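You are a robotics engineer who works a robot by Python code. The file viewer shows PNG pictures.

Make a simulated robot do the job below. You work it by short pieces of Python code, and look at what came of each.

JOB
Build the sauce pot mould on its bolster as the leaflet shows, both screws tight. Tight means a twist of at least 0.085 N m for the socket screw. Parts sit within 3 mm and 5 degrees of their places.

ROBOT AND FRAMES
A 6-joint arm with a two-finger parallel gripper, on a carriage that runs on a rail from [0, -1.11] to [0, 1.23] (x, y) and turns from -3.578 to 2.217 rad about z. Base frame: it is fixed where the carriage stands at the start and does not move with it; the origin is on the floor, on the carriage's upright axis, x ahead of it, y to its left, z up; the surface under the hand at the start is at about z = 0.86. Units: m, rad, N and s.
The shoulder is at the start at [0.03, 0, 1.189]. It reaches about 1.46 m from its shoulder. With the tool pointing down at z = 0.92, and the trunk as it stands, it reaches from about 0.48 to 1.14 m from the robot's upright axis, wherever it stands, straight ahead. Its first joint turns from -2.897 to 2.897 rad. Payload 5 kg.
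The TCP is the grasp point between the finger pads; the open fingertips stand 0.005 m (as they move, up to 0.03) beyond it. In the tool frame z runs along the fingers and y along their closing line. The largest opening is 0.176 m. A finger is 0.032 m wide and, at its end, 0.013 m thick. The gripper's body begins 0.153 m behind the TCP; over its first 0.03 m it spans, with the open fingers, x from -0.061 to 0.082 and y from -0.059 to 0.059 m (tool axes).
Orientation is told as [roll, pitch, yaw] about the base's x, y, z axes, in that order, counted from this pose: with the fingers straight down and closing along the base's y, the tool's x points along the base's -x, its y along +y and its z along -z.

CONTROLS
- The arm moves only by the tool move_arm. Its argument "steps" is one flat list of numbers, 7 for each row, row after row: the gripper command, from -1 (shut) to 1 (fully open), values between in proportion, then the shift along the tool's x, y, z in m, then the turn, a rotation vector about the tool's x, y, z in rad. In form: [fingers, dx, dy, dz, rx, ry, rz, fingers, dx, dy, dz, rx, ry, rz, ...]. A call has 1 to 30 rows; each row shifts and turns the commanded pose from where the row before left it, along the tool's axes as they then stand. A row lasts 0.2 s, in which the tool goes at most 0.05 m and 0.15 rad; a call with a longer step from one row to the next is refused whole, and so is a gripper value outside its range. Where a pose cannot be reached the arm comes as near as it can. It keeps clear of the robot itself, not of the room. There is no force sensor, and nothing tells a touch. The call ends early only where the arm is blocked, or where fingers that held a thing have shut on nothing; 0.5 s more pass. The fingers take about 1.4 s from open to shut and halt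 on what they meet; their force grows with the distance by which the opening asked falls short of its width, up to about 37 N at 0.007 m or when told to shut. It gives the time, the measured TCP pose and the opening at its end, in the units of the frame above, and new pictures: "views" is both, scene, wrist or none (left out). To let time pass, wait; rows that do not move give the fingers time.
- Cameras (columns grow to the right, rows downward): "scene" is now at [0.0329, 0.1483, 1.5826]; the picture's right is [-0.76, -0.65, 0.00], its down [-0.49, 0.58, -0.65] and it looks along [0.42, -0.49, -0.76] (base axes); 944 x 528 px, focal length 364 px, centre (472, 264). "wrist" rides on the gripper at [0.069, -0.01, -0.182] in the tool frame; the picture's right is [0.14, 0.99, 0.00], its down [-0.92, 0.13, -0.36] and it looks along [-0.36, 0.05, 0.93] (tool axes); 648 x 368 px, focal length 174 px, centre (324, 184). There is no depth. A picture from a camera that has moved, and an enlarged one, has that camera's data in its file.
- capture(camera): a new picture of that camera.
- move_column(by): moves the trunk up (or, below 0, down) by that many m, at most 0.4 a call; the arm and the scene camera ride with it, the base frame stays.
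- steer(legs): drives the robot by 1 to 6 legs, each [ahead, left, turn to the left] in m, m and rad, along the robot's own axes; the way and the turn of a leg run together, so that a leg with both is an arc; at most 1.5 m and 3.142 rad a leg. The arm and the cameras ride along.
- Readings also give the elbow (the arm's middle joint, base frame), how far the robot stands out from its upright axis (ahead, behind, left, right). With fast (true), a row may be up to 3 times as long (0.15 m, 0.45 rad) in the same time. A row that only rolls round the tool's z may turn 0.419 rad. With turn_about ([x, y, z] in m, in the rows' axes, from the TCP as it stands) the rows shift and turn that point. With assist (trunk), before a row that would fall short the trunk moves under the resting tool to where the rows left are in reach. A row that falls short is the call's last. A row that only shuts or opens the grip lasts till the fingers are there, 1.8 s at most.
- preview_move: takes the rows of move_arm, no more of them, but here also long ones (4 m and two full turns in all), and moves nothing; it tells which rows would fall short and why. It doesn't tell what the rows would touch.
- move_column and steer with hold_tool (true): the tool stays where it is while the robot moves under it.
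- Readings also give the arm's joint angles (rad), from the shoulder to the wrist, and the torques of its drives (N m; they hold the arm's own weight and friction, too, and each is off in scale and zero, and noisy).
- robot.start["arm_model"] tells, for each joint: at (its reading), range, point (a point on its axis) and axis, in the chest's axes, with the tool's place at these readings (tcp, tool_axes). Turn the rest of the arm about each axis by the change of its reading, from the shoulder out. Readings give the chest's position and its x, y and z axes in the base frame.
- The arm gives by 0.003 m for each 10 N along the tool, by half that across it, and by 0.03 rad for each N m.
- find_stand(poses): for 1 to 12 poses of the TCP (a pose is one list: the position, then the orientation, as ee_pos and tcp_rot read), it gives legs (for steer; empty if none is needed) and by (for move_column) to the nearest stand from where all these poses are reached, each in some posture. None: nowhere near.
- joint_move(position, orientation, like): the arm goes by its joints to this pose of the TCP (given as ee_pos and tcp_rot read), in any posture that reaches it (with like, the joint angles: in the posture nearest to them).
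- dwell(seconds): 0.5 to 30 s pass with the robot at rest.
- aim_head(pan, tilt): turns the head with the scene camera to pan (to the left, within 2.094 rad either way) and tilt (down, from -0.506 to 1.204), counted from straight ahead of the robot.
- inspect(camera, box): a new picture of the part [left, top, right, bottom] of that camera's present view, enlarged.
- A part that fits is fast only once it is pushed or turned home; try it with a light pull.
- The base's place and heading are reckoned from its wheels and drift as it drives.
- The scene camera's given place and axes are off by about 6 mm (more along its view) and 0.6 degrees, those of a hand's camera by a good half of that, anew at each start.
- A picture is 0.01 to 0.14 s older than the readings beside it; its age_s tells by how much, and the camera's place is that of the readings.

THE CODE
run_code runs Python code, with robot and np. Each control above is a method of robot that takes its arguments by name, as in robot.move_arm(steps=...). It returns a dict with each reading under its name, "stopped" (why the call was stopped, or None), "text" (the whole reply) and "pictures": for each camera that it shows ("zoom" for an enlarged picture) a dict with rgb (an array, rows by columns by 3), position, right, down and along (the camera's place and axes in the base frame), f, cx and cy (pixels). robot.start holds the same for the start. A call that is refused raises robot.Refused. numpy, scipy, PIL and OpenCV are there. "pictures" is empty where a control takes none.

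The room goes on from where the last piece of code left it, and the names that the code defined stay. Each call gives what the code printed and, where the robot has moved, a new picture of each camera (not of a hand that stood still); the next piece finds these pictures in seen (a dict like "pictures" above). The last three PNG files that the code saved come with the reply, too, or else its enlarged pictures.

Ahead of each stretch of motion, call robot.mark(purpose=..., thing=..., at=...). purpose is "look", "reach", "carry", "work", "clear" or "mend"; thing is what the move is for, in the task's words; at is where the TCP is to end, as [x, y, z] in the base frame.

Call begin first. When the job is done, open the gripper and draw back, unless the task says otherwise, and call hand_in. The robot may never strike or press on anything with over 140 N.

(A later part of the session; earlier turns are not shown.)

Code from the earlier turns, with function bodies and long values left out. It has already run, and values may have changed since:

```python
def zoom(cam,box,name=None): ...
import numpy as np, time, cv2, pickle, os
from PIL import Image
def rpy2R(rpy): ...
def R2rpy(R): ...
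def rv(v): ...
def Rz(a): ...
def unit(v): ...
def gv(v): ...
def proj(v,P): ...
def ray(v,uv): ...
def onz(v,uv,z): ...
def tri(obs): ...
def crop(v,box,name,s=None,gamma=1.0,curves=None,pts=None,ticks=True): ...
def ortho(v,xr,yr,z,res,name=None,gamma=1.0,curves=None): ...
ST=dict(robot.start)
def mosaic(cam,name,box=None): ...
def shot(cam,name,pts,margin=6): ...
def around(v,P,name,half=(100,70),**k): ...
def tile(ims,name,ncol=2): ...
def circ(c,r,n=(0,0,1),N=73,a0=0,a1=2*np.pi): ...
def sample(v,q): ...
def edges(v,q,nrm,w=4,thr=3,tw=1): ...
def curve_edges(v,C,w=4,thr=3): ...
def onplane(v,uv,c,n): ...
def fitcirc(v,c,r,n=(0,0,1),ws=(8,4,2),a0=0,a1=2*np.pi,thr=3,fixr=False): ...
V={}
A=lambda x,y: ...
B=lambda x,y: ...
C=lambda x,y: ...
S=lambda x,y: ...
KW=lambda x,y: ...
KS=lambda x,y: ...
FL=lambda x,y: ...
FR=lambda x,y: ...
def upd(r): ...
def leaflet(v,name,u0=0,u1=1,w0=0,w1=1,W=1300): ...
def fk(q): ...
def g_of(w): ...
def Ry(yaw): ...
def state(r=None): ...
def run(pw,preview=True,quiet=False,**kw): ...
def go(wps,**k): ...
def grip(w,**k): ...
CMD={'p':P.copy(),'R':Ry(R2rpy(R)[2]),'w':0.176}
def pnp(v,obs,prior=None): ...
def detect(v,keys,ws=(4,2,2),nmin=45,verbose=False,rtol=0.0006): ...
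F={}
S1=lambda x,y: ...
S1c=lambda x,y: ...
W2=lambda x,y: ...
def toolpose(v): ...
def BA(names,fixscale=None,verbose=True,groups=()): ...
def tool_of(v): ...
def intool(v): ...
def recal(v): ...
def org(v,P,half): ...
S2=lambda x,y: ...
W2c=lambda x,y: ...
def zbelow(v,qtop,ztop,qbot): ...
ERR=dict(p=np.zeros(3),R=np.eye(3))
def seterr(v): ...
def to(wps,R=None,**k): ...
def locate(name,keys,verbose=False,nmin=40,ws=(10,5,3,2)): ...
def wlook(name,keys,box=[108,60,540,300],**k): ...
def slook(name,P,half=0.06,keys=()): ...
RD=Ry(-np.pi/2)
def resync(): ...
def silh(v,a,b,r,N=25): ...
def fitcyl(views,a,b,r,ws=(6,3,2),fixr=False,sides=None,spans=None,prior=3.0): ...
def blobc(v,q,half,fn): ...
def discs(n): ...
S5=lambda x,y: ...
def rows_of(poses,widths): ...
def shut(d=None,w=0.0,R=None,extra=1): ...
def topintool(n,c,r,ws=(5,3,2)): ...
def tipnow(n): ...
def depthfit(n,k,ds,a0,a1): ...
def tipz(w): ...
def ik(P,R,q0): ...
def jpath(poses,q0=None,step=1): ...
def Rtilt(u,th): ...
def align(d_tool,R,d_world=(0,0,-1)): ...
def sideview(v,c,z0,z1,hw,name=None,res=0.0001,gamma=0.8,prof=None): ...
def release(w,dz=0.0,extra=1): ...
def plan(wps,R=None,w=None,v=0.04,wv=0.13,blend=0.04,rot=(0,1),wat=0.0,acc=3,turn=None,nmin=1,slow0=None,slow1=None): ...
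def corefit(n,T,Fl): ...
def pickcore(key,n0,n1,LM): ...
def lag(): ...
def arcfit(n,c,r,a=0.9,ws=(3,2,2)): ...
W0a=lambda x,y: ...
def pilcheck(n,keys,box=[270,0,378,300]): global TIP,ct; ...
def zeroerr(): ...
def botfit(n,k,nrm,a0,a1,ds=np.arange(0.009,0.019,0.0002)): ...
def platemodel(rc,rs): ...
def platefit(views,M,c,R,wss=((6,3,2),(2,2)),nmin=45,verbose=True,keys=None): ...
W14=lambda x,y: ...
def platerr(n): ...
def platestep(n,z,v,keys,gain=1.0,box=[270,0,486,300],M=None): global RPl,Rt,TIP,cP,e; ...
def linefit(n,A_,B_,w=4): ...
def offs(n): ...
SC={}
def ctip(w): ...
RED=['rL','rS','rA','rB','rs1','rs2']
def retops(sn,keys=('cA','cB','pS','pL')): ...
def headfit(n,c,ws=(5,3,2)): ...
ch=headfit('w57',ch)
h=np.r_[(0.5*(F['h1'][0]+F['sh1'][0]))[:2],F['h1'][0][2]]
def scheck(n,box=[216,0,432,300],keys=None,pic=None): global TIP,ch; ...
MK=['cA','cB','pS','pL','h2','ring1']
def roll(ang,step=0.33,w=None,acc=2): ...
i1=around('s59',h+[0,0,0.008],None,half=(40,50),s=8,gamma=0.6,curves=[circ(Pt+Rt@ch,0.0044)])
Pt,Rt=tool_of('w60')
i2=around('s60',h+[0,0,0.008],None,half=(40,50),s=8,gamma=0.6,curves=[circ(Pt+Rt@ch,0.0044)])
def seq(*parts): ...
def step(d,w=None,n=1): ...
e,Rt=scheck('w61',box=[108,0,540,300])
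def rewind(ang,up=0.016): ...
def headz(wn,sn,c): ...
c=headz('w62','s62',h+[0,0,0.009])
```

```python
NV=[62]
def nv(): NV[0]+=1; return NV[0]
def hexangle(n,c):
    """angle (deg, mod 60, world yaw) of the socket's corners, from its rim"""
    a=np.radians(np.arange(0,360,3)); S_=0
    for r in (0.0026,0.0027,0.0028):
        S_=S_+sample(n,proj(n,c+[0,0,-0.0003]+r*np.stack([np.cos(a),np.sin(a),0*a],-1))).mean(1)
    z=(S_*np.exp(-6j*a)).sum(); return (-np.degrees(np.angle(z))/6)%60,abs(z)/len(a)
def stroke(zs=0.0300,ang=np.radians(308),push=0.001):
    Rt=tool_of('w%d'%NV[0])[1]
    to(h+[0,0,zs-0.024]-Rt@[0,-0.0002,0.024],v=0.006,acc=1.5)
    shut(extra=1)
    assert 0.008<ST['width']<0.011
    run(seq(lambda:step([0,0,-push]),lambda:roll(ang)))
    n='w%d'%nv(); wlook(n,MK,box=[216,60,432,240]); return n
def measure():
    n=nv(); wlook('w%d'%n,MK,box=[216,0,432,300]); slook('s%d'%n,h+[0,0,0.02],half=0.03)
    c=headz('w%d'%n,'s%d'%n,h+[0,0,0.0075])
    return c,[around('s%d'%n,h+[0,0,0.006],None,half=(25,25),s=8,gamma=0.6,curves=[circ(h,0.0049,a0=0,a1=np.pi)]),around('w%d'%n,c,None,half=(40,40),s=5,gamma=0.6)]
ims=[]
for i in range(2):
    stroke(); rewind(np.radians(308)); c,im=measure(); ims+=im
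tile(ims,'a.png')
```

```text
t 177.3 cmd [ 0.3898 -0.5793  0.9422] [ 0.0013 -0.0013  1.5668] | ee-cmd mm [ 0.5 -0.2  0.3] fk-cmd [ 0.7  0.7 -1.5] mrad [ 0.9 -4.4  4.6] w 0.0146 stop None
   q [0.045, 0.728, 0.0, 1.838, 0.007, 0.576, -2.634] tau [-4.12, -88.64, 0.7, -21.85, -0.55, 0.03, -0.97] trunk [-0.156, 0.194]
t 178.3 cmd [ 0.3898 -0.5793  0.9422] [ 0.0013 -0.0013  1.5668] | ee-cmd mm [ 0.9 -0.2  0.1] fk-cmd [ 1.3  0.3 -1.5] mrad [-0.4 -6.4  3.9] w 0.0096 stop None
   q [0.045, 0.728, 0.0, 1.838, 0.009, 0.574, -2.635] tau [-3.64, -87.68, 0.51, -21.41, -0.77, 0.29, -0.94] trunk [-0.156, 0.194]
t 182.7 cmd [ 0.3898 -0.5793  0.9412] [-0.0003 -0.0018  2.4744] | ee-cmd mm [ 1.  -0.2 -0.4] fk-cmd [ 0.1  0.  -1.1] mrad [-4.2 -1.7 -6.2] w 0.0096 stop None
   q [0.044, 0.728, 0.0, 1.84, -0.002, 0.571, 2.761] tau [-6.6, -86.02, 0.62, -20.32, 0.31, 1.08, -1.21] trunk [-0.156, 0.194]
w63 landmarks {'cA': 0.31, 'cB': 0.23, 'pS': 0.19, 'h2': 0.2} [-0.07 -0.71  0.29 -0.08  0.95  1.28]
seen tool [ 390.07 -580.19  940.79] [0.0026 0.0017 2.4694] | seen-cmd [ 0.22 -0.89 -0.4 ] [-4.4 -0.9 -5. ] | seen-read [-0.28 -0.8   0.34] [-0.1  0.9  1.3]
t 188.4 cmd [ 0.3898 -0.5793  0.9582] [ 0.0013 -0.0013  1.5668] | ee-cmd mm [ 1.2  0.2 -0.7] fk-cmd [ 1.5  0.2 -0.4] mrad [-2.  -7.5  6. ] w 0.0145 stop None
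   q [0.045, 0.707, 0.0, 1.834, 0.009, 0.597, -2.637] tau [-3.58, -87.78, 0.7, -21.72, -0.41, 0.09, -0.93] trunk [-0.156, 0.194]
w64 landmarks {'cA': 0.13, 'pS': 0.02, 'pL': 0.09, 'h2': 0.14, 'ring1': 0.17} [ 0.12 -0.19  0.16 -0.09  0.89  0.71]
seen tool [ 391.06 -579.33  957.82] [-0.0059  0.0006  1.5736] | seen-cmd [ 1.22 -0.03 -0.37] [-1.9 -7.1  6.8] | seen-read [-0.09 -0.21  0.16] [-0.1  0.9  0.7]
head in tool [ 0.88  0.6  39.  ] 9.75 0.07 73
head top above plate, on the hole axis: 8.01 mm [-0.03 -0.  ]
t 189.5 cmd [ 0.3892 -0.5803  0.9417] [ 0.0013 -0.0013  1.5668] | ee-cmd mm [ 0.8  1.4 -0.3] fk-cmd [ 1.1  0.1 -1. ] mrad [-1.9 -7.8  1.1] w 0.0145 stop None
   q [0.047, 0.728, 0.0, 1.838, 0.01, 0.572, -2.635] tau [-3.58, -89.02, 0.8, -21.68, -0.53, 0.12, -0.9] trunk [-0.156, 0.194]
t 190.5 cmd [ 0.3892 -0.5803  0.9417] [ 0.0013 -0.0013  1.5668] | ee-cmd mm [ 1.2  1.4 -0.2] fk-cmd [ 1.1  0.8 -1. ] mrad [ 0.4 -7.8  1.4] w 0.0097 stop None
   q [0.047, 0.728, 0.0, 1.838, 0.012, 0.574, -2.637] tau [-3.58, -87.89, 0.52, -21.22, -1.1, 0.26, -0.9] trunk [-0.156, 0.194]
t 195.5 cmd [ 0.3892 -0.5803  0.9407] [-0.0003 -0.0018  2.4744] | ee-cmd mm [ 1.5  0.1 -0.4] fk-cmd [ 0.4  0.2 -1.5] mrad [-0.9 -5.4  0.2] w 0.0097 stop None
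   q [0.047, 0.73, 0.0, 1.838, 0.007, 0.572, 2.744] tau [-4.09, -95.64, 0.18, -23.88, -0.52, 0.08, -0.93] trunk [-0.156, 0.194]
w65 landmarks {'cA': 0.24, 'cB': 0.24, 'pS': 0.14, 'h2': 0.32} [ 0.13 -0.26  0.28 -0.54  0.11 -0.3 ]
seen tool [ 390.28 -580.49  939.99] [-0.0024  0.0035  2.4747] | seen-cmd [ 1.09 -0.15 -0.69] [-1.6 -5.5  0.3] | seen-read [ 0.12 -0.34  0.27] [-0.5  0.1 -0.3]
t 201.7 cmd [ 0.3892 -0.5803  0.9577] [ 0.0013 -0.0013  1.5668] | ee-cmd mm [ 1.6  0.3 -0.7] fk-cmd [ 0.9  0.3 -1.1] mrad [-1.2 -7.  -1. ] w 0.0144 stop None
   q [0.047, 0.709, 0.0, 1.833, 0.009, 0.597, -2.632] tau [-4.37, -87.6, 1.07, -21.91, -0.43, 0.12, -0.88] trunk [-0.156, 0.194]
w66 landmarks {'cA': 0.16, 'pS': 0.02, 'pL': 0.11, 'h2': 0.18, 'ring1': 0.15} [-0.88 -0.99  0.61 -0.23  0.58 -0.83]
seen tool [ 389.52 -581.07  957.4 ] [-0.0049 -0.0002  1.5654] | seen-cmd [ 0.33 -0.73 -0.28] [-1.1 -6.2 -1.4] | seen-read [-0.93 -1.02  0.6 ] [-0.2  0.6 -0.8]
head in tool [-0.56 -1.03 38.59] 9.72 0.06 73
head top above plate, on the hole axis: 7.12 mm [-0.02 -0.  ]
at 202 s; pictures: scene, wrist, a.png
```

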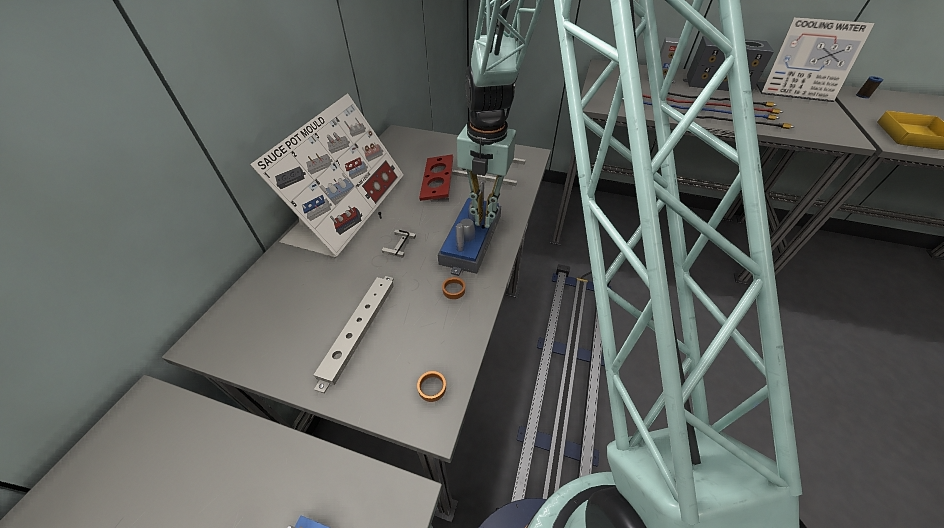

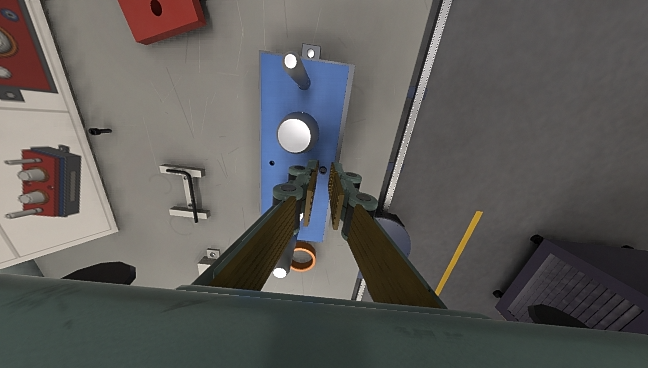

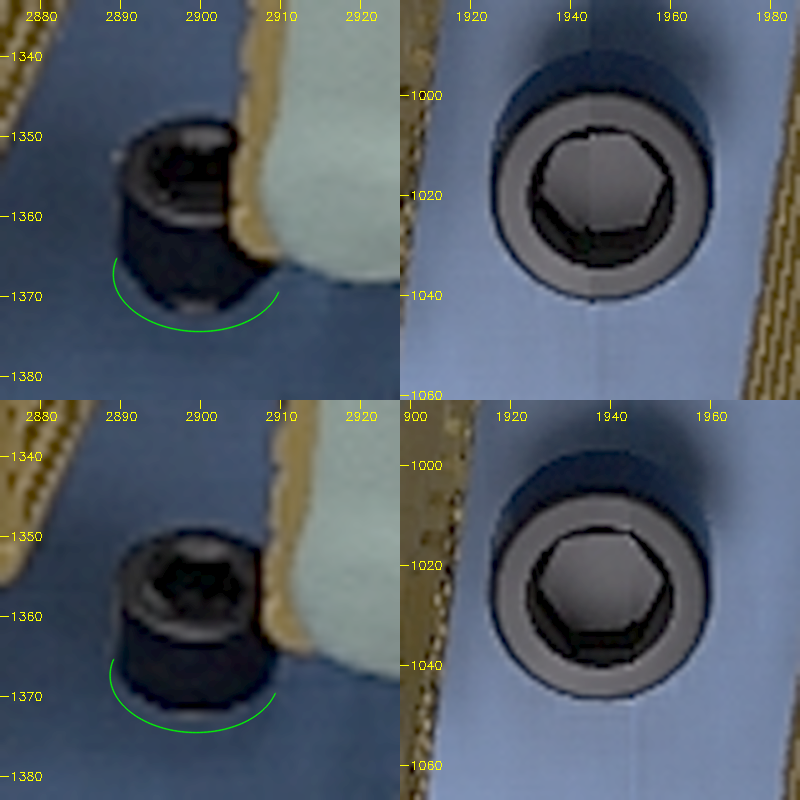

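```python
def regrip(zs):
    go(h+[-0.0008,0.0005,zs+0.0006],v=0.006,acc=1.5)
    shut(extra=1)
    assert 0.008<ST['width']<0.011
def stroke(zs=0.0300,ang=np.radians(308),push=0.001):
    regrip(zs)
    run(seq(lambda:step([0,0,-push]),lambda:roll(ang,step=0.3)))
    n='w%d'%nv(); wlook(n,MK,box=[216,60,432,240]); return n
stroke(0.0297); rewind(np.radians(308)); c,im=measure()
tile(im,'a.png')
```

```text
t 202.8 cmd [ 0.3899 -0.5799  0.9416] [ 0.0013 -0.0013  1.5668] | ee-cmd mm [ 1.4 -0.  -0.6] fk-cmd [ 1.6 -0.5 -0.3] mrad [-2.6 -6.4 -2.4] w 0.0144 stop None
   q [0.045, 0.728, 0.0, 1.836, 0.007, 0.574, -2.627] tau [-4.39, -88.76, 1.48, -21.6, -0.42, -0.01, -1.02] trunk [-0.156, 0.194]
t 203.8 cmd [ 0.3899 -0.5799  0.9416] [ 0.0013 -0.0013  1.5668] | ee-cmd mm [ 0.9  0.1 -0.9] fk-cmd [ 0.9 -0.1 -0.9] mrad [-3.2 -5.4 -0.7] w 0.0097 stop None
   q [0.045, 0.728, 0.0, 1.838, 0.005, 0.572, -2.627] tau [-5.54, -89.6, 0.61, -23.36, 0.02, -0.19, -1.02] trunk [-0.156, 0.194]
t 208.4 cmd [ 0.3899 -0.5799  0.9406] [-0.0003 -0.0018  2.4744] | ee-cmd mm [ 0.3 -0.5  0.3] fk-cmd [ 0.7 -0.8 -0.2] mrad [ 1.   1.3 -6.2] w 0.0083 stop None
   q [0.044, 0.731, 0.0, 1.831, -0.002, 0.583, 2.761] tau [-5.38, -90.1, 0.76, -21.37, 1.06, -0.34, -1.64] trunk [-0.156, 0.194]
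w67 landmarks {'cA': 0.38, 'cB': 0.22, 'pS': 0.18, 'h2': 0.16} [ 0.35 -0.29  0.11  0.25  0.32  0.66]
seen tool [ 390.71 -580.81  940.81] [-0.0002 -0.0032  2.469 ] | seen-cmd [ 0.76 -0.93  0.2 ] [ 0.8  1.1 -5.3] | seen-read [ 0.27 -0.28  0.14] [0.3 0.3 0.7]
t 214.3 cmd [ 0.3899 -0.5799  0.9576] [ 0.0013 -0.0013  1.5668] | ee-cmd mm [ 1.7  1.5 -0. ] fk-cmd [ 0.7  0.7 -1.2] mrad [ 0.4 -1.6  3.8] w 0.0135 stop None
   q [0.044, 0.71, 0.0, 1.831, 0.002, 0.602, -2.628] tau [-3.9, -86.73, 1.05, -22.32, -0.45, 0.05, -0.92] trunk [-0.156, 0.194]
w68 landmarks {'cA': 0.16, 'pS': 0.03, 'pL': 0.07, 'h2': 0.17, 'ring1': 0.09} [-0.42 -0.69  0.21 -0.35  0.04 -0.47]
seen tool [ 390.75 -579.54  957.21] [-0.0002 -0.0012  1.5712] | seen-cmd [ 0.8   0.35 -0.41] [-0.2 -1.5  4.4] | seen-read [-0.39 -0.75  0.19] [-0.4  0.  -0.5]
head in tool [ 1.27 -0.01 38.39] 9.7 0.09 73
head top above plate, on the hole axis: 6.26 mm [-0.03 -0.  ]
at 214 s; pictures: scene, wrist, a.png
```

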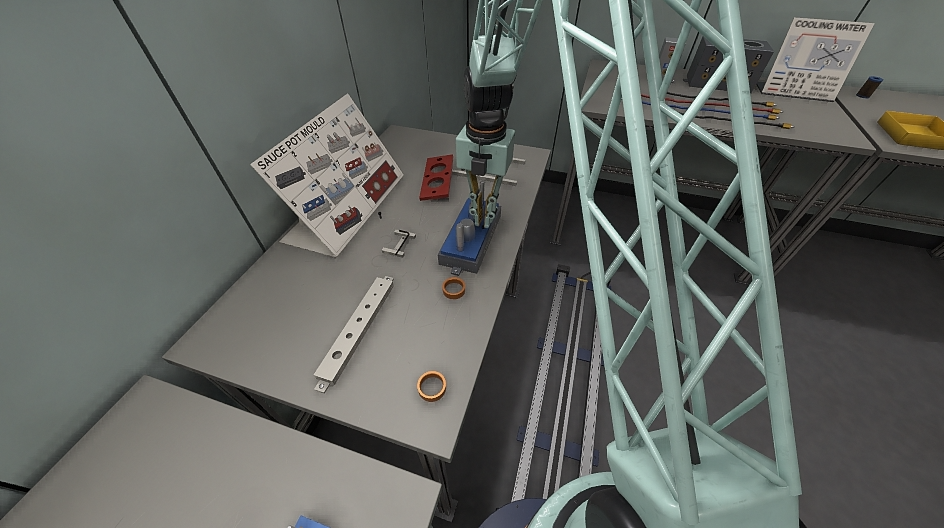

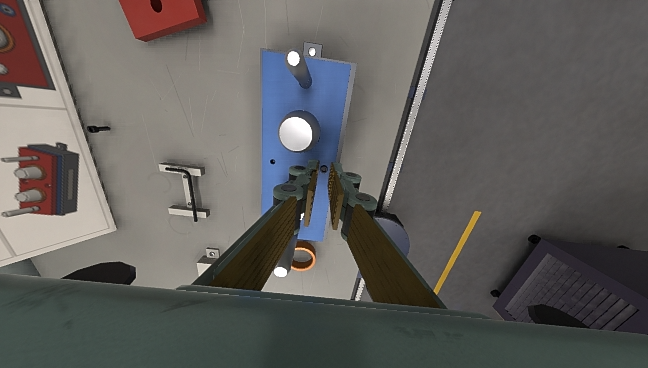

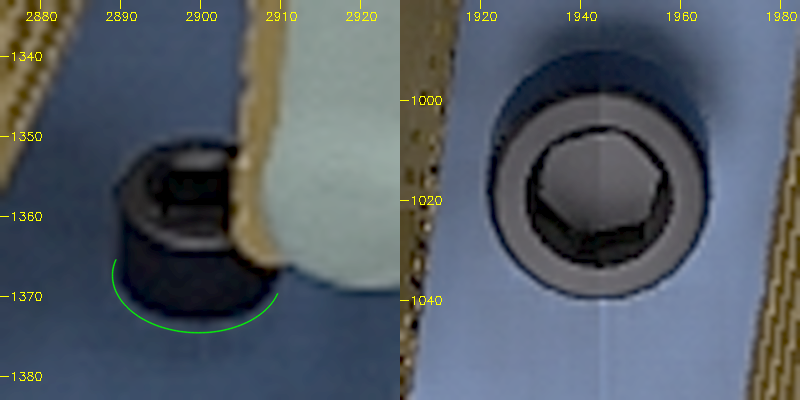

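```python
def hexpic(n,c,name=None,gamma=0.5):
    return ortho(n,[c[0]-0.006,c[0]+0.006],[c[1]-0.006,c[1]+0.006],c[2],0.00003,gamma=gamma)
def taus(k=6):
    T=[]
    for i in range(k):
        upd(robot.dwell(seconds=0.5)); T.append(ST['joint torques']+[ST['width']*1e3,ST['joint angles'][6]])
    T=np.array(T); print(T); print('mean',T.mean(0),'twist',T[:,6].mean()+0.957,'+-',T[:,6].std(ddof=1)/np.sqrt(k)); return T
c0=c.copy()
regrip(0.0290)
run(seq(lambda:step([0,0,-0.0005]),lambda:roll(np.pi,step=0.2,acc=3)))
n='w%d'%nv(); wlook(n,MK,box=[216,0,432,300])
T=taus(4)
Pt,Rt=tool_of(n); c1=Pt+Rt@headfit(n,Rt.T@(h+[0,0,0.006]-Pt))
tile([hexpic('w68',c0),hexpic(n,c1)],'a.png')
crop(n,[1830,920,2060,1160],'b.png',s=3,gamma=0.6)
```

```text
t 215.5 cmd [ 0.3899 -0.5799  0.9409] [ 0.0013 -0.0013  1.5668] | ee-cmd mm [ 1.2  1.6 -0.4] fk-cmd [ 0.2  0.  -1.2] mrad [-0.5 -2.1 -0.2] w 0.0135 stop None
   q [0.045, 0.73, 0.0, 1.836, 0.002, 0.576, -2.625] tau [-3.18, -88.39, 0.83, -21.97, -0.67, 0.01, -0.95] trunk [-0.156, 0.194]
t 216.4 cmd [ 0.3899 -0.5799  0.9409] [ 0.0013 -0.0013  1.5668] | ee-cmd mm [ 0.3  0.4 -1. ] fk-cmd [ 0.7 -0.5 -1.2] mrad [-2.  -3.5  1. ] w 0.0095 stop None
   q [0.045, 0.73, 0.0, 1.836, 0.003, 0.574, -2.627] tau [-2.29, -88.63, 0.71, -20.67, -0.83, 0.47, -0.98] trunk [-0.156, 0.194]
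t 221.0 cmd [ 0.3899 -0.5799  0.9404] [-0.0013  0.0013 -1.5748] | ee-cmd mm [ 0.1 -0.6 -0.4] fk-cmd [ 1.1 -1.3 -1.3] mrad [-7.6 -3.6 -6.2] w 0.0084 stop None
   q [0.044, 0.73, 0.0, 1.838, -0.002, 0.567, 0.527] tau [-6.2, -87.79, 0.93, -19.1, 0.71, 0.86, -1.4] trunk [-0.156, 0.194]
w69 landmarks {'cB': 0.19, 'pS': 0.08, 'pL': 0.03, 'h2': 0.33} [-0.01 -0.01  0.34 -0.81 -1.54  0.38]
seen tool [ 390.81 -581.01  939.99] [ 0.0038 -0.007  -1.5807] | seen-cmd [ 0.86 -1.12 -0.43] [-8.3 -5.1 -5.8] | seen-read [ 0.28 -0.15  0.41] [-0.8 -1.5  0.4]
[[ -6.74  -88.07    0.56  -19.13    0.15    0.82   -0.97    8.4     0.527]
 [ -6.54  -88.01    0.53  -18.75    0.29    0.88   -0.95    8.4     0.527]
 [ -6.45  -87.2     0.64  -18.67    0.29    0.86   -1.      8.4     0.527]
 [ -6.16  -87.46    1.01  -19.07    0.29    0.78   -1.      8.4     0.527]]
mean [ -6.4725 -87.685    0.685  -18.905    0.255    0.835   -0.98     8.4      0.527 ] twist -0.02300000000000002 +- 0.012247448713915901
head in tool [ 0.07 -0.2  22.67] 8.86 0.32 56
at 223 s; pictures: scene, wrist, a.png, b.png
```

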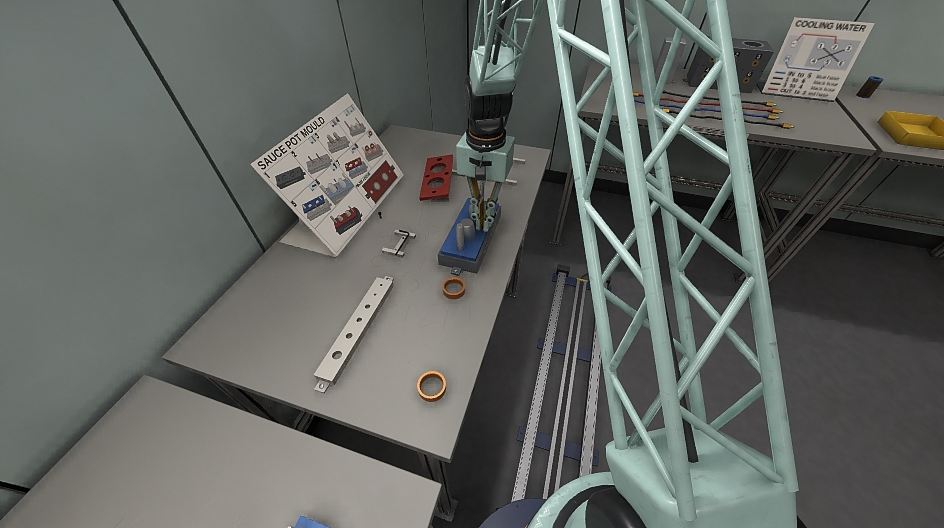

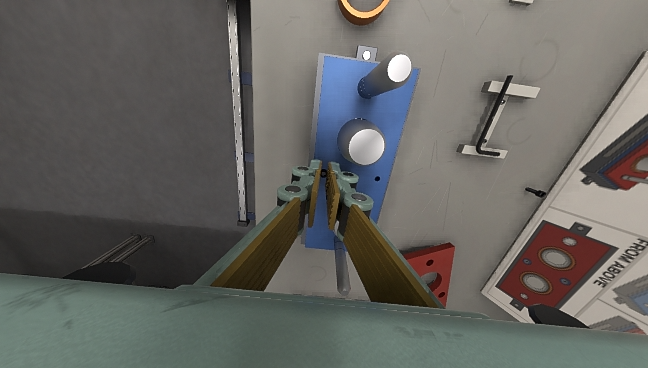

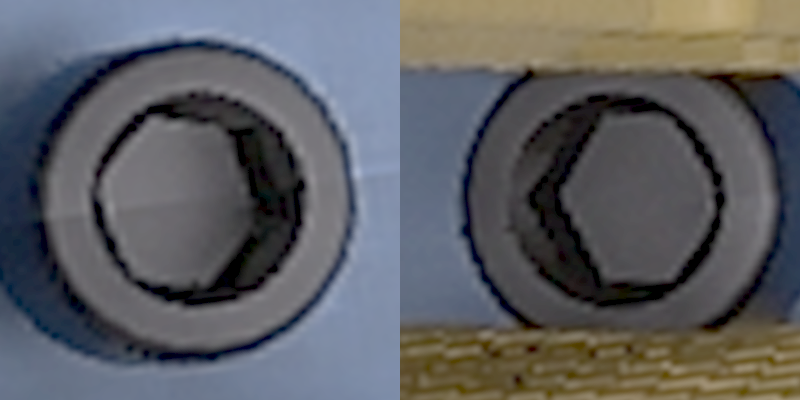

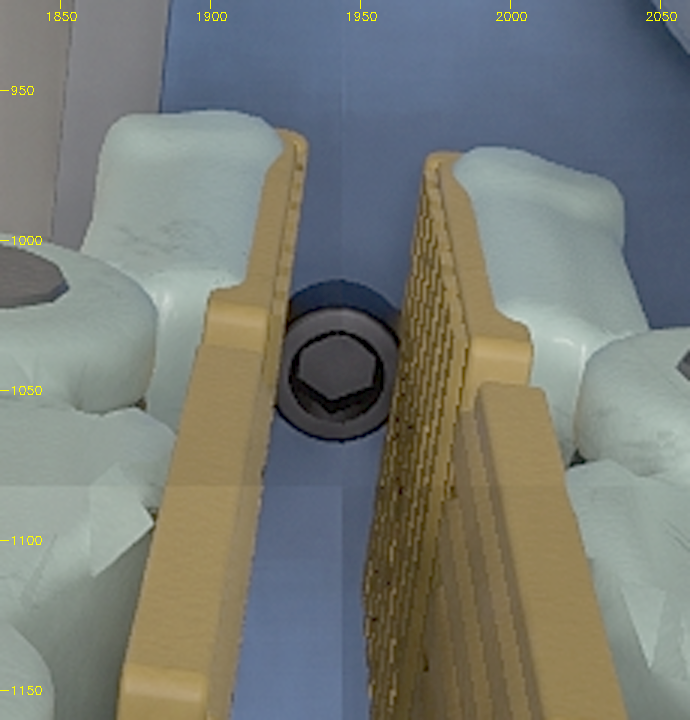

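```python
p=CMD['p'].copy()
robot.mark(purpose='clear',thing='first socket screw',at=[p[0],p[1],1.03])
release(0.020,dz=0.001,extra=2)
c=SC['B']; GZ=0.0210; gp=c+[0,0,GZ]
robot.mark(purpose='reach',thing='second socket screw',at=gp.tolist())
ERR['p']=np.array([0.0012,-0.0002,-0.0003]); ERR['R']=rv([-0.003,-0.005,0.002])
to([[p[0],p[1],1.04],[gp[0],gp[1],1.03],gp+[0,0,0.014]],R=RD,v=0.035,blend=[0.045,0.07],acc=4)
mosaic('wrist','w70',[0,0,432,300]); NV[0]=70
shot('scene','s70',[[0.36,-0.38,0.86],[0.75,-0.95,0.9],[0.42,-0.7,1.0],[0.73,-0.55,0.86]]); locate('s70',['ring1','rh1','rh2','cA','cB'])
F.pop('h1')
SK=RED+['cA','cB','pS','h2']
locate('w70',SK,verbose=True); seterr('w70')
Pt,Rt=tool_of('w70'); print(Rt.T@(c-Pt)*1e3); ch=headfit('w70',Rt.T@(c-Pt))
crop('w70',[1780,880,2120,1200],'a.png',s=2,gamma=0.6)
around('s70',h+[0,0,0.006],'b.png',half=(25,25),s=8,gamma=0.6,curves=[circ(h,0.0049,a0=0,a1=np.pi)])
```

```text
t 223.9 cmd [ 0.3899 -0.5799  0.9414] [-0.0013  0.0013 -1.5748] | ee-cmd mm [ 1.7  0.8 -0.1] fk-cmd [ 1.5  0.7 -1.3] mrad [-6.2 -2.2  3.6] w 0.0195 stop None
   q [0.042, 0.728, 0.0, 1.84, -0.003, 0.569, 0.52] tau [-4.02, -87.84, 0.7, -21.69, -0.45, 0.14, -1.0] trunk [-0.156, 0.194]
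t 228.0 cmd [ 0.7185 -0.5837  0.918 ] [-0.005   0.003  -1.5728] | ee-cmd mm [1.4 1.3 2. ] fk-cmd [2.  0.6 2.4] mrad [-4.8 -7.   1.1] w 0.0195 stop None
   q [-0.255, 0.993, 0.0, 1.237, 0.0, 0.909, 0.815] tau [-4.01, -111.37, 0.54, -27.33, -0.49, 0.13, -0.96] trunk [-0.156, 0.194]
s70 landmarks {'ring1': 0.03, 'rh1': 0.03, 'rh2': 0.01} [ 0.02 -0.01 -0.01  0.   -0.    0.01]
   rS [-0.15 -0.39  0.05] d 13.95 0.0 1 False
   rA [-0.32 -1.25  0.12] d 58.55 0.35 11 False
   rs1 [ 0.01 -0.01 -0.  ] d 15.84 0.2 73 True
   rs2 [ 0.55  1.35 -0.17] d 15.81 0.24 8 False
   h2 [0. 0. 0.] d 6.95 0.19 73 True
w70 landmarks {'rs1': 0.02, 'h2': 0.01} [-0.59 -0.29 -0.29  0.12  0.27 -0.14]
seen tool [ 719.57 -583.03  919.89] [ 0.0017 -0.0014 -1.5719] | seen-cmd [1.07 0.67 1.89] [-4.4 -6.7  0.9] | seen-read [-0.65 -0.27 -0.3 ] [ 0.1  0.3 -0.1]
[-0.8162  0.0691 37.1882]
head in tool [-0.15 -0.43 37.19] 9.67 0.05 73
at 228 s; pictures: scene, wrist, a.png, b.png
```

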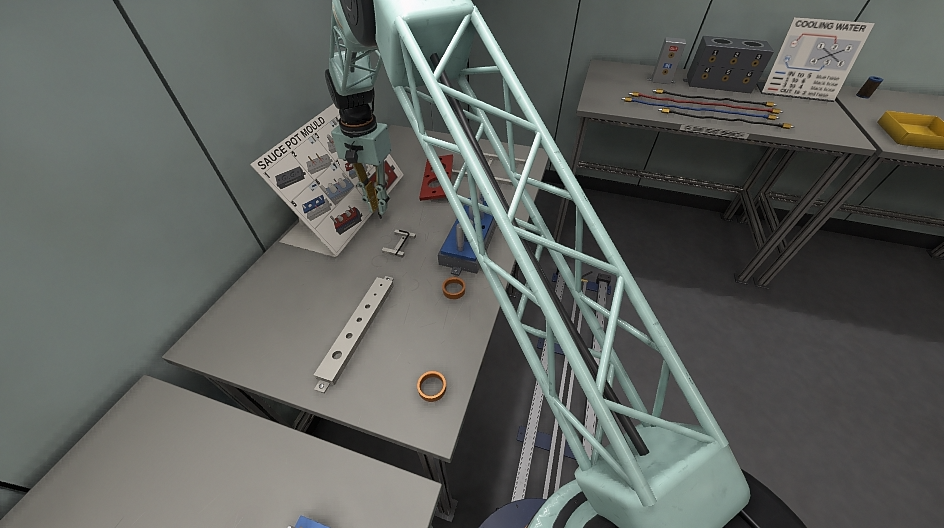

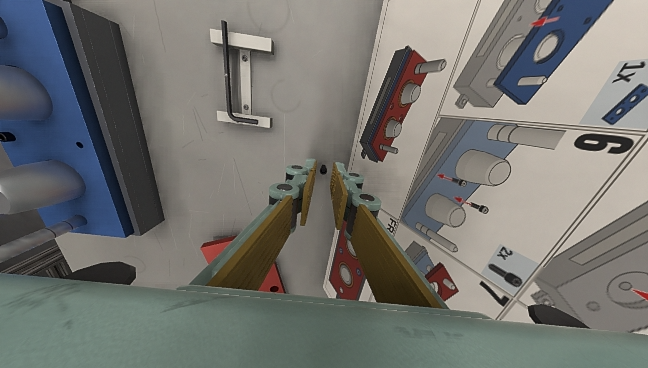

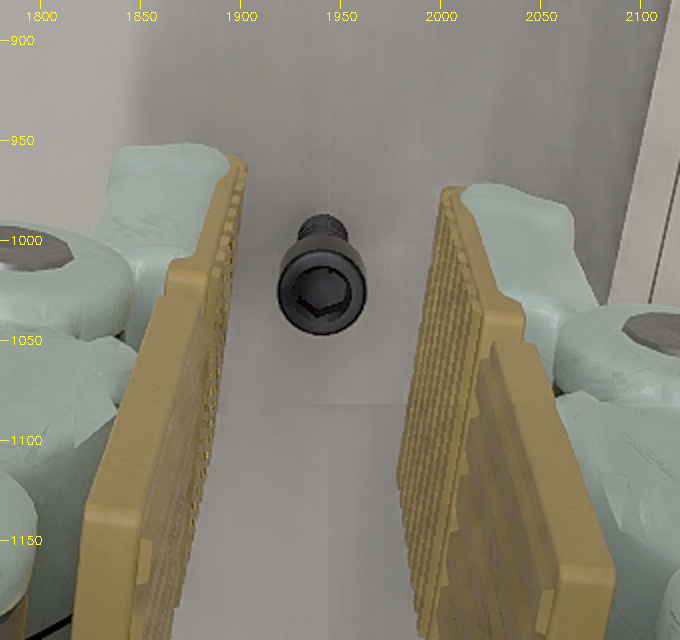

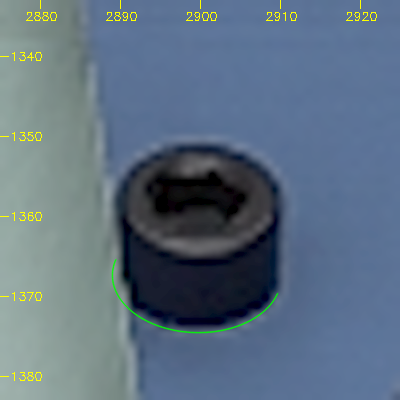

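```python
h1=h.copy()
c=Pt+Rt@ch
to(c-Rt@[0,-0.0002,0.0200],v=0.006,acc=2,w=0.016)
n='w%d'%nv(); wlook(n,SK,box=[30,120,354,300]); Pt,Rt=tool_of(n); ch=headfit(n,Rt.T@(c-Pt))
assert abs(ch[1])<0.0012 and abs(ch[0])<0.0015 and ch[2]<0.022
d=Rt@np.r_[ch[0],ch[1]+0.0002,0]
shut(d*0.7 if np.linalg.norm(d)>0.0006 else None,extra=2)
n='w%d'%nv(); wlook(n,SK,box=[30,120,354,300]); Pt,Rt=tool_of(n); ch=headfit(n,Rt.T@(c-Pt))
crop(n,[1830,920,2060,1160],'a.png',s=2,gamma=0.6)
assert 0.007<ST['width']<0.0115 and np.linalg.norm(ch[:2])<0.0012
DIR=Rt.T@[0,0,-1]; TIP=ch+DIR*0.0234; h=np.r_[(0.5*(F['h2'][0]+F['sh2'][0]))[:2],F['h2'][0][2]]
RS=Ry(np.pi/2); tgt=h+[0,0,0.004]-RS@TIP
robot.mark(purpose='carry',thing='second socket screw',at=(tgt-[0,0,0.017]).tolist())
p=CMD['p'].copy(); ERR['p']=np.array([0.0009,0.0,-0.0004]); t=tgt-ERR['p']
turn=rv([-0.003,-0.005,0]).T@np.array([0,0,np.pi])
run(plan([[p[0],p[1],1.025],[t[0],t[1],1.025],t],turn=turn,rot=(0.09,0.88),blend=[0.07,0.035],v=0.028,wv=0.145,acc=3,slow0=(0.005,0.005)))
n='w%d'%nv(); wlook(n,['cA','cB','pS','pL','h2','ring1'],box=[216,0,432,300])
ch=headfit(n,ch); TIP=ch+DIR*0.0234; print('tip-hole',(tipnow(n)-h)*1e3); Pt,Rt=tool_of(n)
hh=h; h=h1; c1=headz(n,None,h1+[0,0,0.006]); h=hh
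crop(n,[1830,920,2060,1160],'b.png',s=3,gamma=0.6)
Image.fromarray(hexpic(n,c1)).save('c.png')
```

```text
t 229.4 cmd [ 0.7183 -0.5839  0.9008] [-0.005   0.003  -1.5728] | ee-cmd mm [-0.7 -0.4  1.4] fk-cmd [ 0.6 -0.4  0.5] mrad [-4.1 -6.2 -0.9] w 0.0155 stop None
   q [-0.253, 1.011, 0.0, 1.241, 0.0, 0.888, 0.815] tau [-4.64, -110.36, 1.1, -27.08, -0.62, 0.15, -0.96] trunk [-0.156, 0.194]
w71 landmarks {'h2': 0.0} [ 0.02  0.11 -0.07  0.05 -0.05 -0.06]
seen tool [ 718.3  -584.17  901.7 ] [ 0.0015 -0.001  -1.5733] | seen-cmd [-0.   -0.3   0.89] [-4.  -6.5 -0.5] | seen-read [ 0.03  0.11 -0.08] [ 0.1 -0.1 -0.1]
head in tool [ 0.77  0.1  19.01] 9.68 0.07 73
t 230.6 cmd [ 0.7185 -0.5833  0.9008] [-0.005   0.003  -1.5728] | ee-cmd mm [-0.9 -0.9  1.8] fk-cmd [ 0.7 -1.2  0.6] mrad [-4.8 -6.9 -0.9] w 0.0095 stop None
   q [-0.253, 1.011, 0.0, 1.241, 0.0, 0.887, 0.815] tau [-4.05, -110.56, 0.59, -27.09, -0.6, 0.03, -1.0] trunk [-0.156, 0.194]
w72 landmarks {'h2': 0.0} [-0.11  0.21  0.09  0.06  0.09 -0.13]
seen tool [ 718.26 -584.13  902.06] [ 0.0019 -0.0015 -1.5733] | seen-cmd [-0.26 -0.8   1.25] [-4.5 -6.9 -0.5] | seen-read [-0.14  0.22  0.08] [ 0.1  0.1 -0.1]
head in tool [ 0.51 -0.3  19.37] 9.53 0.17 59
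t 236.9 cmd [ 0.4575 -0.5799  0.9585] [ 0.005  -0.003   1.5688] | ee-cmd mm [-0.8  0.4 -3.1] fk-cmd [-1.2  0.4 -2.4] mrad [-5.9 -1.9 -5.9] w 0.0095 stop None
   q [-0.03, 0.745, 0.0, 1.745, -0.007, 0.651, -2.539] tau [-4.24, -91.89, 0.9, -22.73, -0.71, 0.09, -0.89] trunk [-0.156, 0.194]
w73 landmarks {'cA': 0.18, 'pS': 0.07, 'pL': 0.08, 'ring1': 0.05} [ 0.01 -0.35  0.42  0.48  0.89 -0.73]
seen tool [ 456.41 -579.75  956.19] [0.004  0.0025 1.5628] | seen-cmd [-1.08  0.1  -2.29] [-5.5 -1.  -6. ] | seen-read [-0.1  -0.26  0.46] [ 0.5  0.9 -0.7]
head in tool [-0.09 -0.25 19.37] 8.54 0.33 61
tip-hole [-2.1933  0.5969  2.1083]
head in tool [ 1.12 65.64 39.14] 9.79 0.13 62
head top above plate, on the hole axis: 6.14 mm [-0.09 -0.1 ]
at 237 s; pictures: scene, wrist, a.png, b.png, c.png
```

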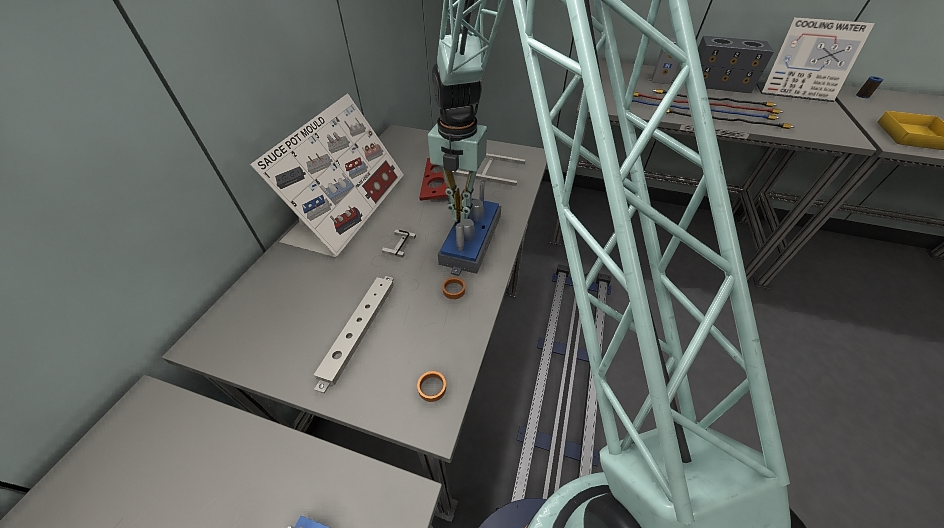

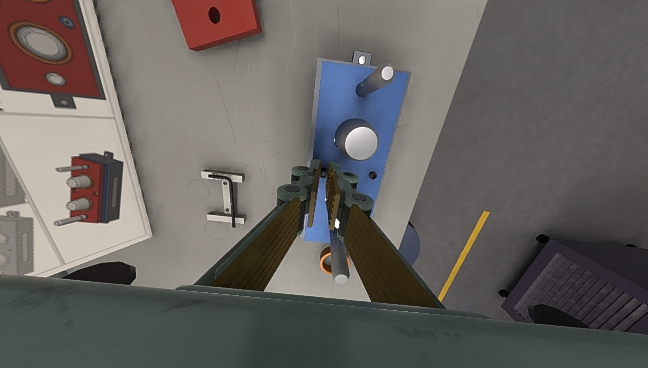

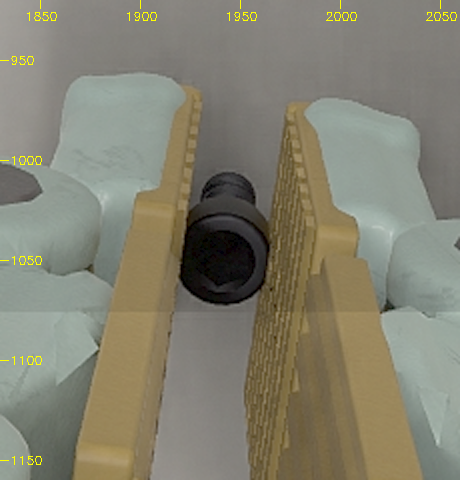

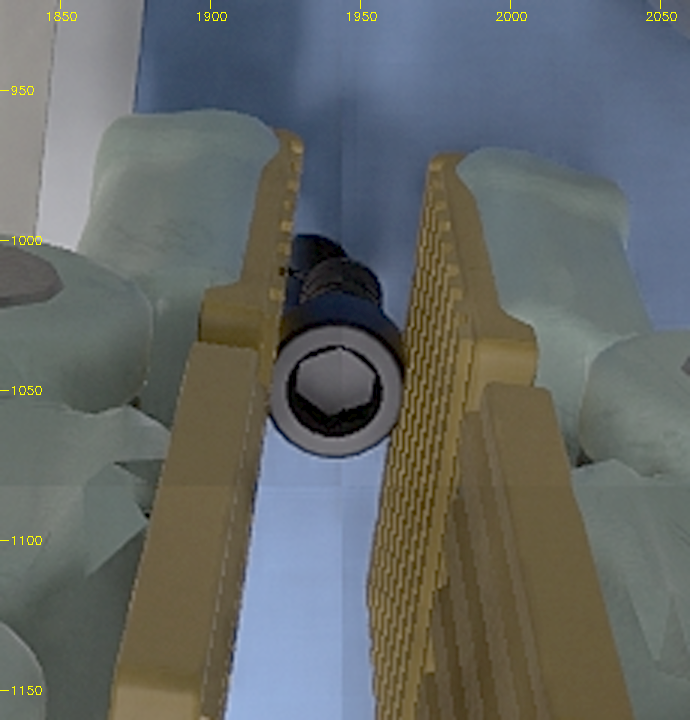

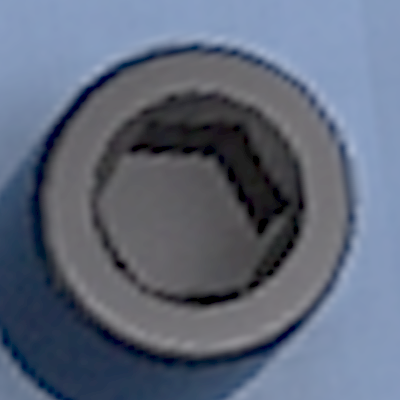

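```python
ch=np.array([0.00051,-0.0003,0.01937]); TIP=ch+DIR*0.0234+[0,0.0004,0]
MK=['cA','cB','pS','pL','ring1']
def scheck(box=[216,0,432,300]):
    n='w%d'%nv(); wlook(n,MK,box=box); Pt,Rt=tool_of(n)
    e=(Pt+Rt@TIP-h)*1e3; print('tip-hole',np.round(e,2),'tcp axis',np.round((Pt+Rt@[0,0,0.024]-h)*1e3,2)); return e,Rt
to(h+[0,0,0.0012]-Rt@TIP,v=0.003,acc=1)
e,Rt=scheck()
if np.linalg.norm(e[:2])<1.3:
    to([h+[0,0,0.0005]-Rt@TIP+np.r_[e[:2],0]*0.3e-3,h+[0,0,-0.005]-Rt@TIP+np.r_[e[:2],0]*0.3e-3],v=0.0025,acc=2,blend=0.0005)
    e,Rt=scheck()
    if e[2]<-3.5:
        to(h+[0,0,-0.0148]-Rt@TIP+np.r_[e[:2],0]*0.3e-3,v=0.003,acc=2)
        e,Rt=scheck()
crop('w%d'%NV[0],[1830,920,2060,1160],'b.png',s=3,gamma=0.6)
```

```text
t 237.7 cmd [ 0.46   -0.5798  0.9576] [ 0.005  -0.003   1.5688] | ee-cmd mm [ 0.8  0.9 -1.1] fk-cmd [-0.7  0.5 -2.1] mrad [-3.7 -7.   3.9] w 0.0095 stop None
   q [-0.031, 0.747, 0.0, 1.742, 0.002, 0.651, -2.555] tau [-4.33, -92.11, 1.04, -23.08, -0.73, 0.11, -0.64] trunk [-0.156, 0.194]
w74 landmarks {'cA': 0.24, 'pS': 0.07, 'pL': 0.14, 'ring1': 0.06} [-0.15 -0.54  0.35  0.3   1.5  -1.85]
seen tool [ 459.8  -579.59  956.35] [-0.0005  0.0011  1.5709] | seen-cmd [-0.25  0.26 -1.23] [-4.1 -5.5  2.1] | seen-read [-0.29 -0.47  0.38] [ 0.3  1.5 -1.9]
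tip-hole [1.03 0.22 2.26] tcp axis [ 1.07  0.79 21.03]
t 239.0 cmd [ 0.4593 -0.58    0.9503] [ 0.005  -0.003   1.5688] | ee-cmd mm [-0.2  1.7 -0.4] fk-cmd [ 0.   1.1 -1.4] mrad [-2.  -9.4  3.9] w 0.0095 stop None
   q [-0.03, 0.754, 0.0, 1.745, 0.007, 0.641, -2.56] tau [-4.11, -91.97, 0.68, -23.1, -0.57, 0.16, -0.99] trunk [-0.156, 0.194]
w75 landmarks {'cA': 0.23, 'pS': 0.08, 'pL': 0.11, 'ring1': 0.05} [-0.44 -1.01 -0.11 -0.05  1.24 -1.3 ]
seen tool [ 458.65 -579.62  949.31] [-0.0037 -0.0009  1.5715] | seen-cmd [-0.68  0.38 -1.  ] [-2.1 -8.7  2.7] | seen-read [-0.57 -1.01 -0.1 ] [-0.   1.2 -1.3]
tip-hole [ 0.01  0.27 -4.78] tcp axis [ 0.    0.8  13.99]
t 240.2 cmd [ 0.4593 -0.5802  0.9403] [ 0.005  -0.003   1.5688] | ee-cmd mm [-0.9  1.7  1.5] fk-cmd [ 0.2 -0.5  1.6] mrad [-2.5 -6.9  4.1] w 0.0095 stop None
   q [-0.03, 0.764, 0.0, 1.742, 0.003, 0.635, -2.557] tau [-5.92, -87.6, 0.41, -24.26, 0.36, -1.18, -0.99] trunk [-0.156, 0.194]
w76 landmarks {'cA': 0.22, 'pS': 0.06, 'pL': 0.14, 'ring1': 0.16} [-0.32 -1.06 -0.33  1.5   1.36 -1.85]
seen tool [ 458.54 -580.38  941.63] [-0.0006 -0.0024  1.5713] | seen-cmd [-0.77 -0.19  1.34] [-0.6 -5.6  2.5] | seen-read [-0.44 -0.77 -0.22] [ 1.5  1.4 -1.9]
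tip-hole [ -0.22  -0.42 -12.46] tcp axis [-0.18  0.08  6.32]
at 240 s; pictures: scene, wrist, b.png
```

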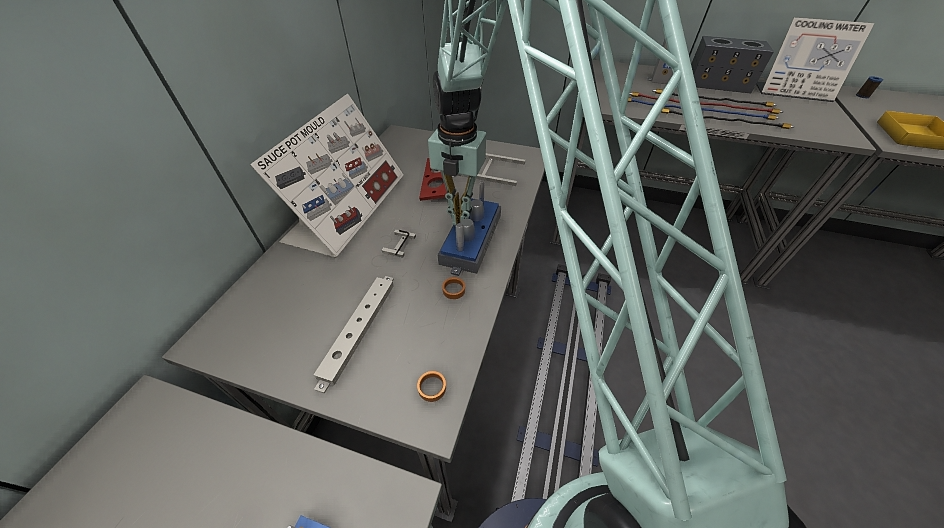

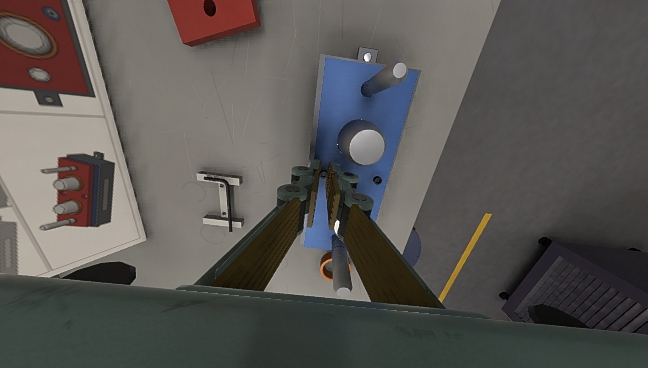

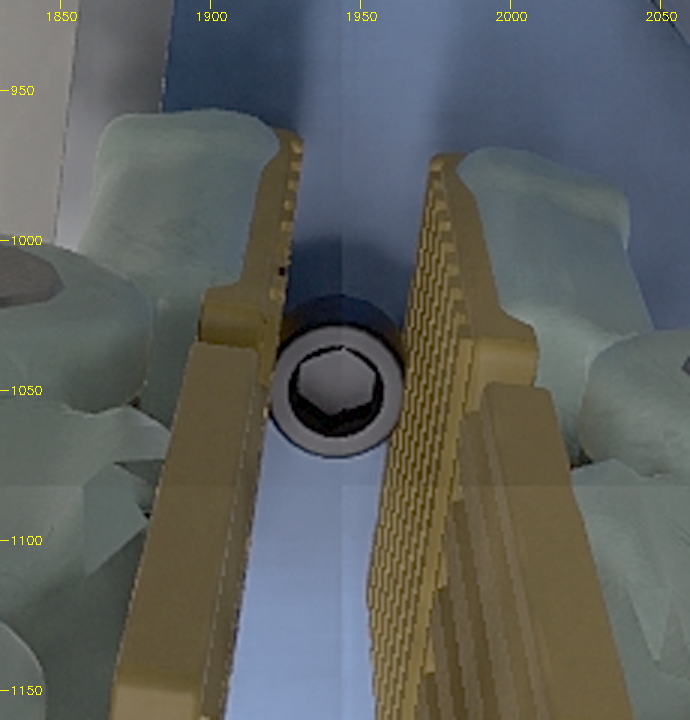

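```python
robot.mark(purpose='work',thing='second socket screw',at=[h[0],h[1],0.940])
run(seq(lambda:step([0.0,0.0002,-0.0003]),lambda:roll(np.radians(308),step=0.3)))
e,Rt=scheck(box=[216,0,432,300])
crop('w%d'%NV[0],[1830,920,2060,1160],'b.png',s=2,gamma=0.6)
```

```text
t 244.8 cmd [ 0.4593 -0.58    0.94  ] [ 0.0007 -0.0058  2.4764] | ee-cmd mm [-1.7  0.5  0.2] fk-cmd [-1.4 -0.  -0.3] mrad [-1.7 -2.7 -4.3] w 0.0095 stop None
   q [-0.03, 0.766, 0.0, 1.744, -0.002, 0.634, 2.831] tau [-6.16, -90.14, 0.75, -23.16, -0.1, -0.31, -1.14] trunk [-0.156, 0.194]
w77 landmarks {'cB': 0.01} [-0.   -0.38 -0.18 -0.16 -0.04  0.08]
seen tool [ 457.75 -580.16  939.75] [ 0.0007 -0.0026  2.4724] | seen-cmd [-1.57 -0.17 -0.24] [-1.9 -2.6 -3.9] | seen-read [-0.   -0.41 -0.19] [-0.2 -0.   0.1]
tip-hole [ -0.7   -0.1  -14.34] tcp axis [-1.04  0.26  4.43]
at 245 s; pictures: scene, wrist, b.png
```

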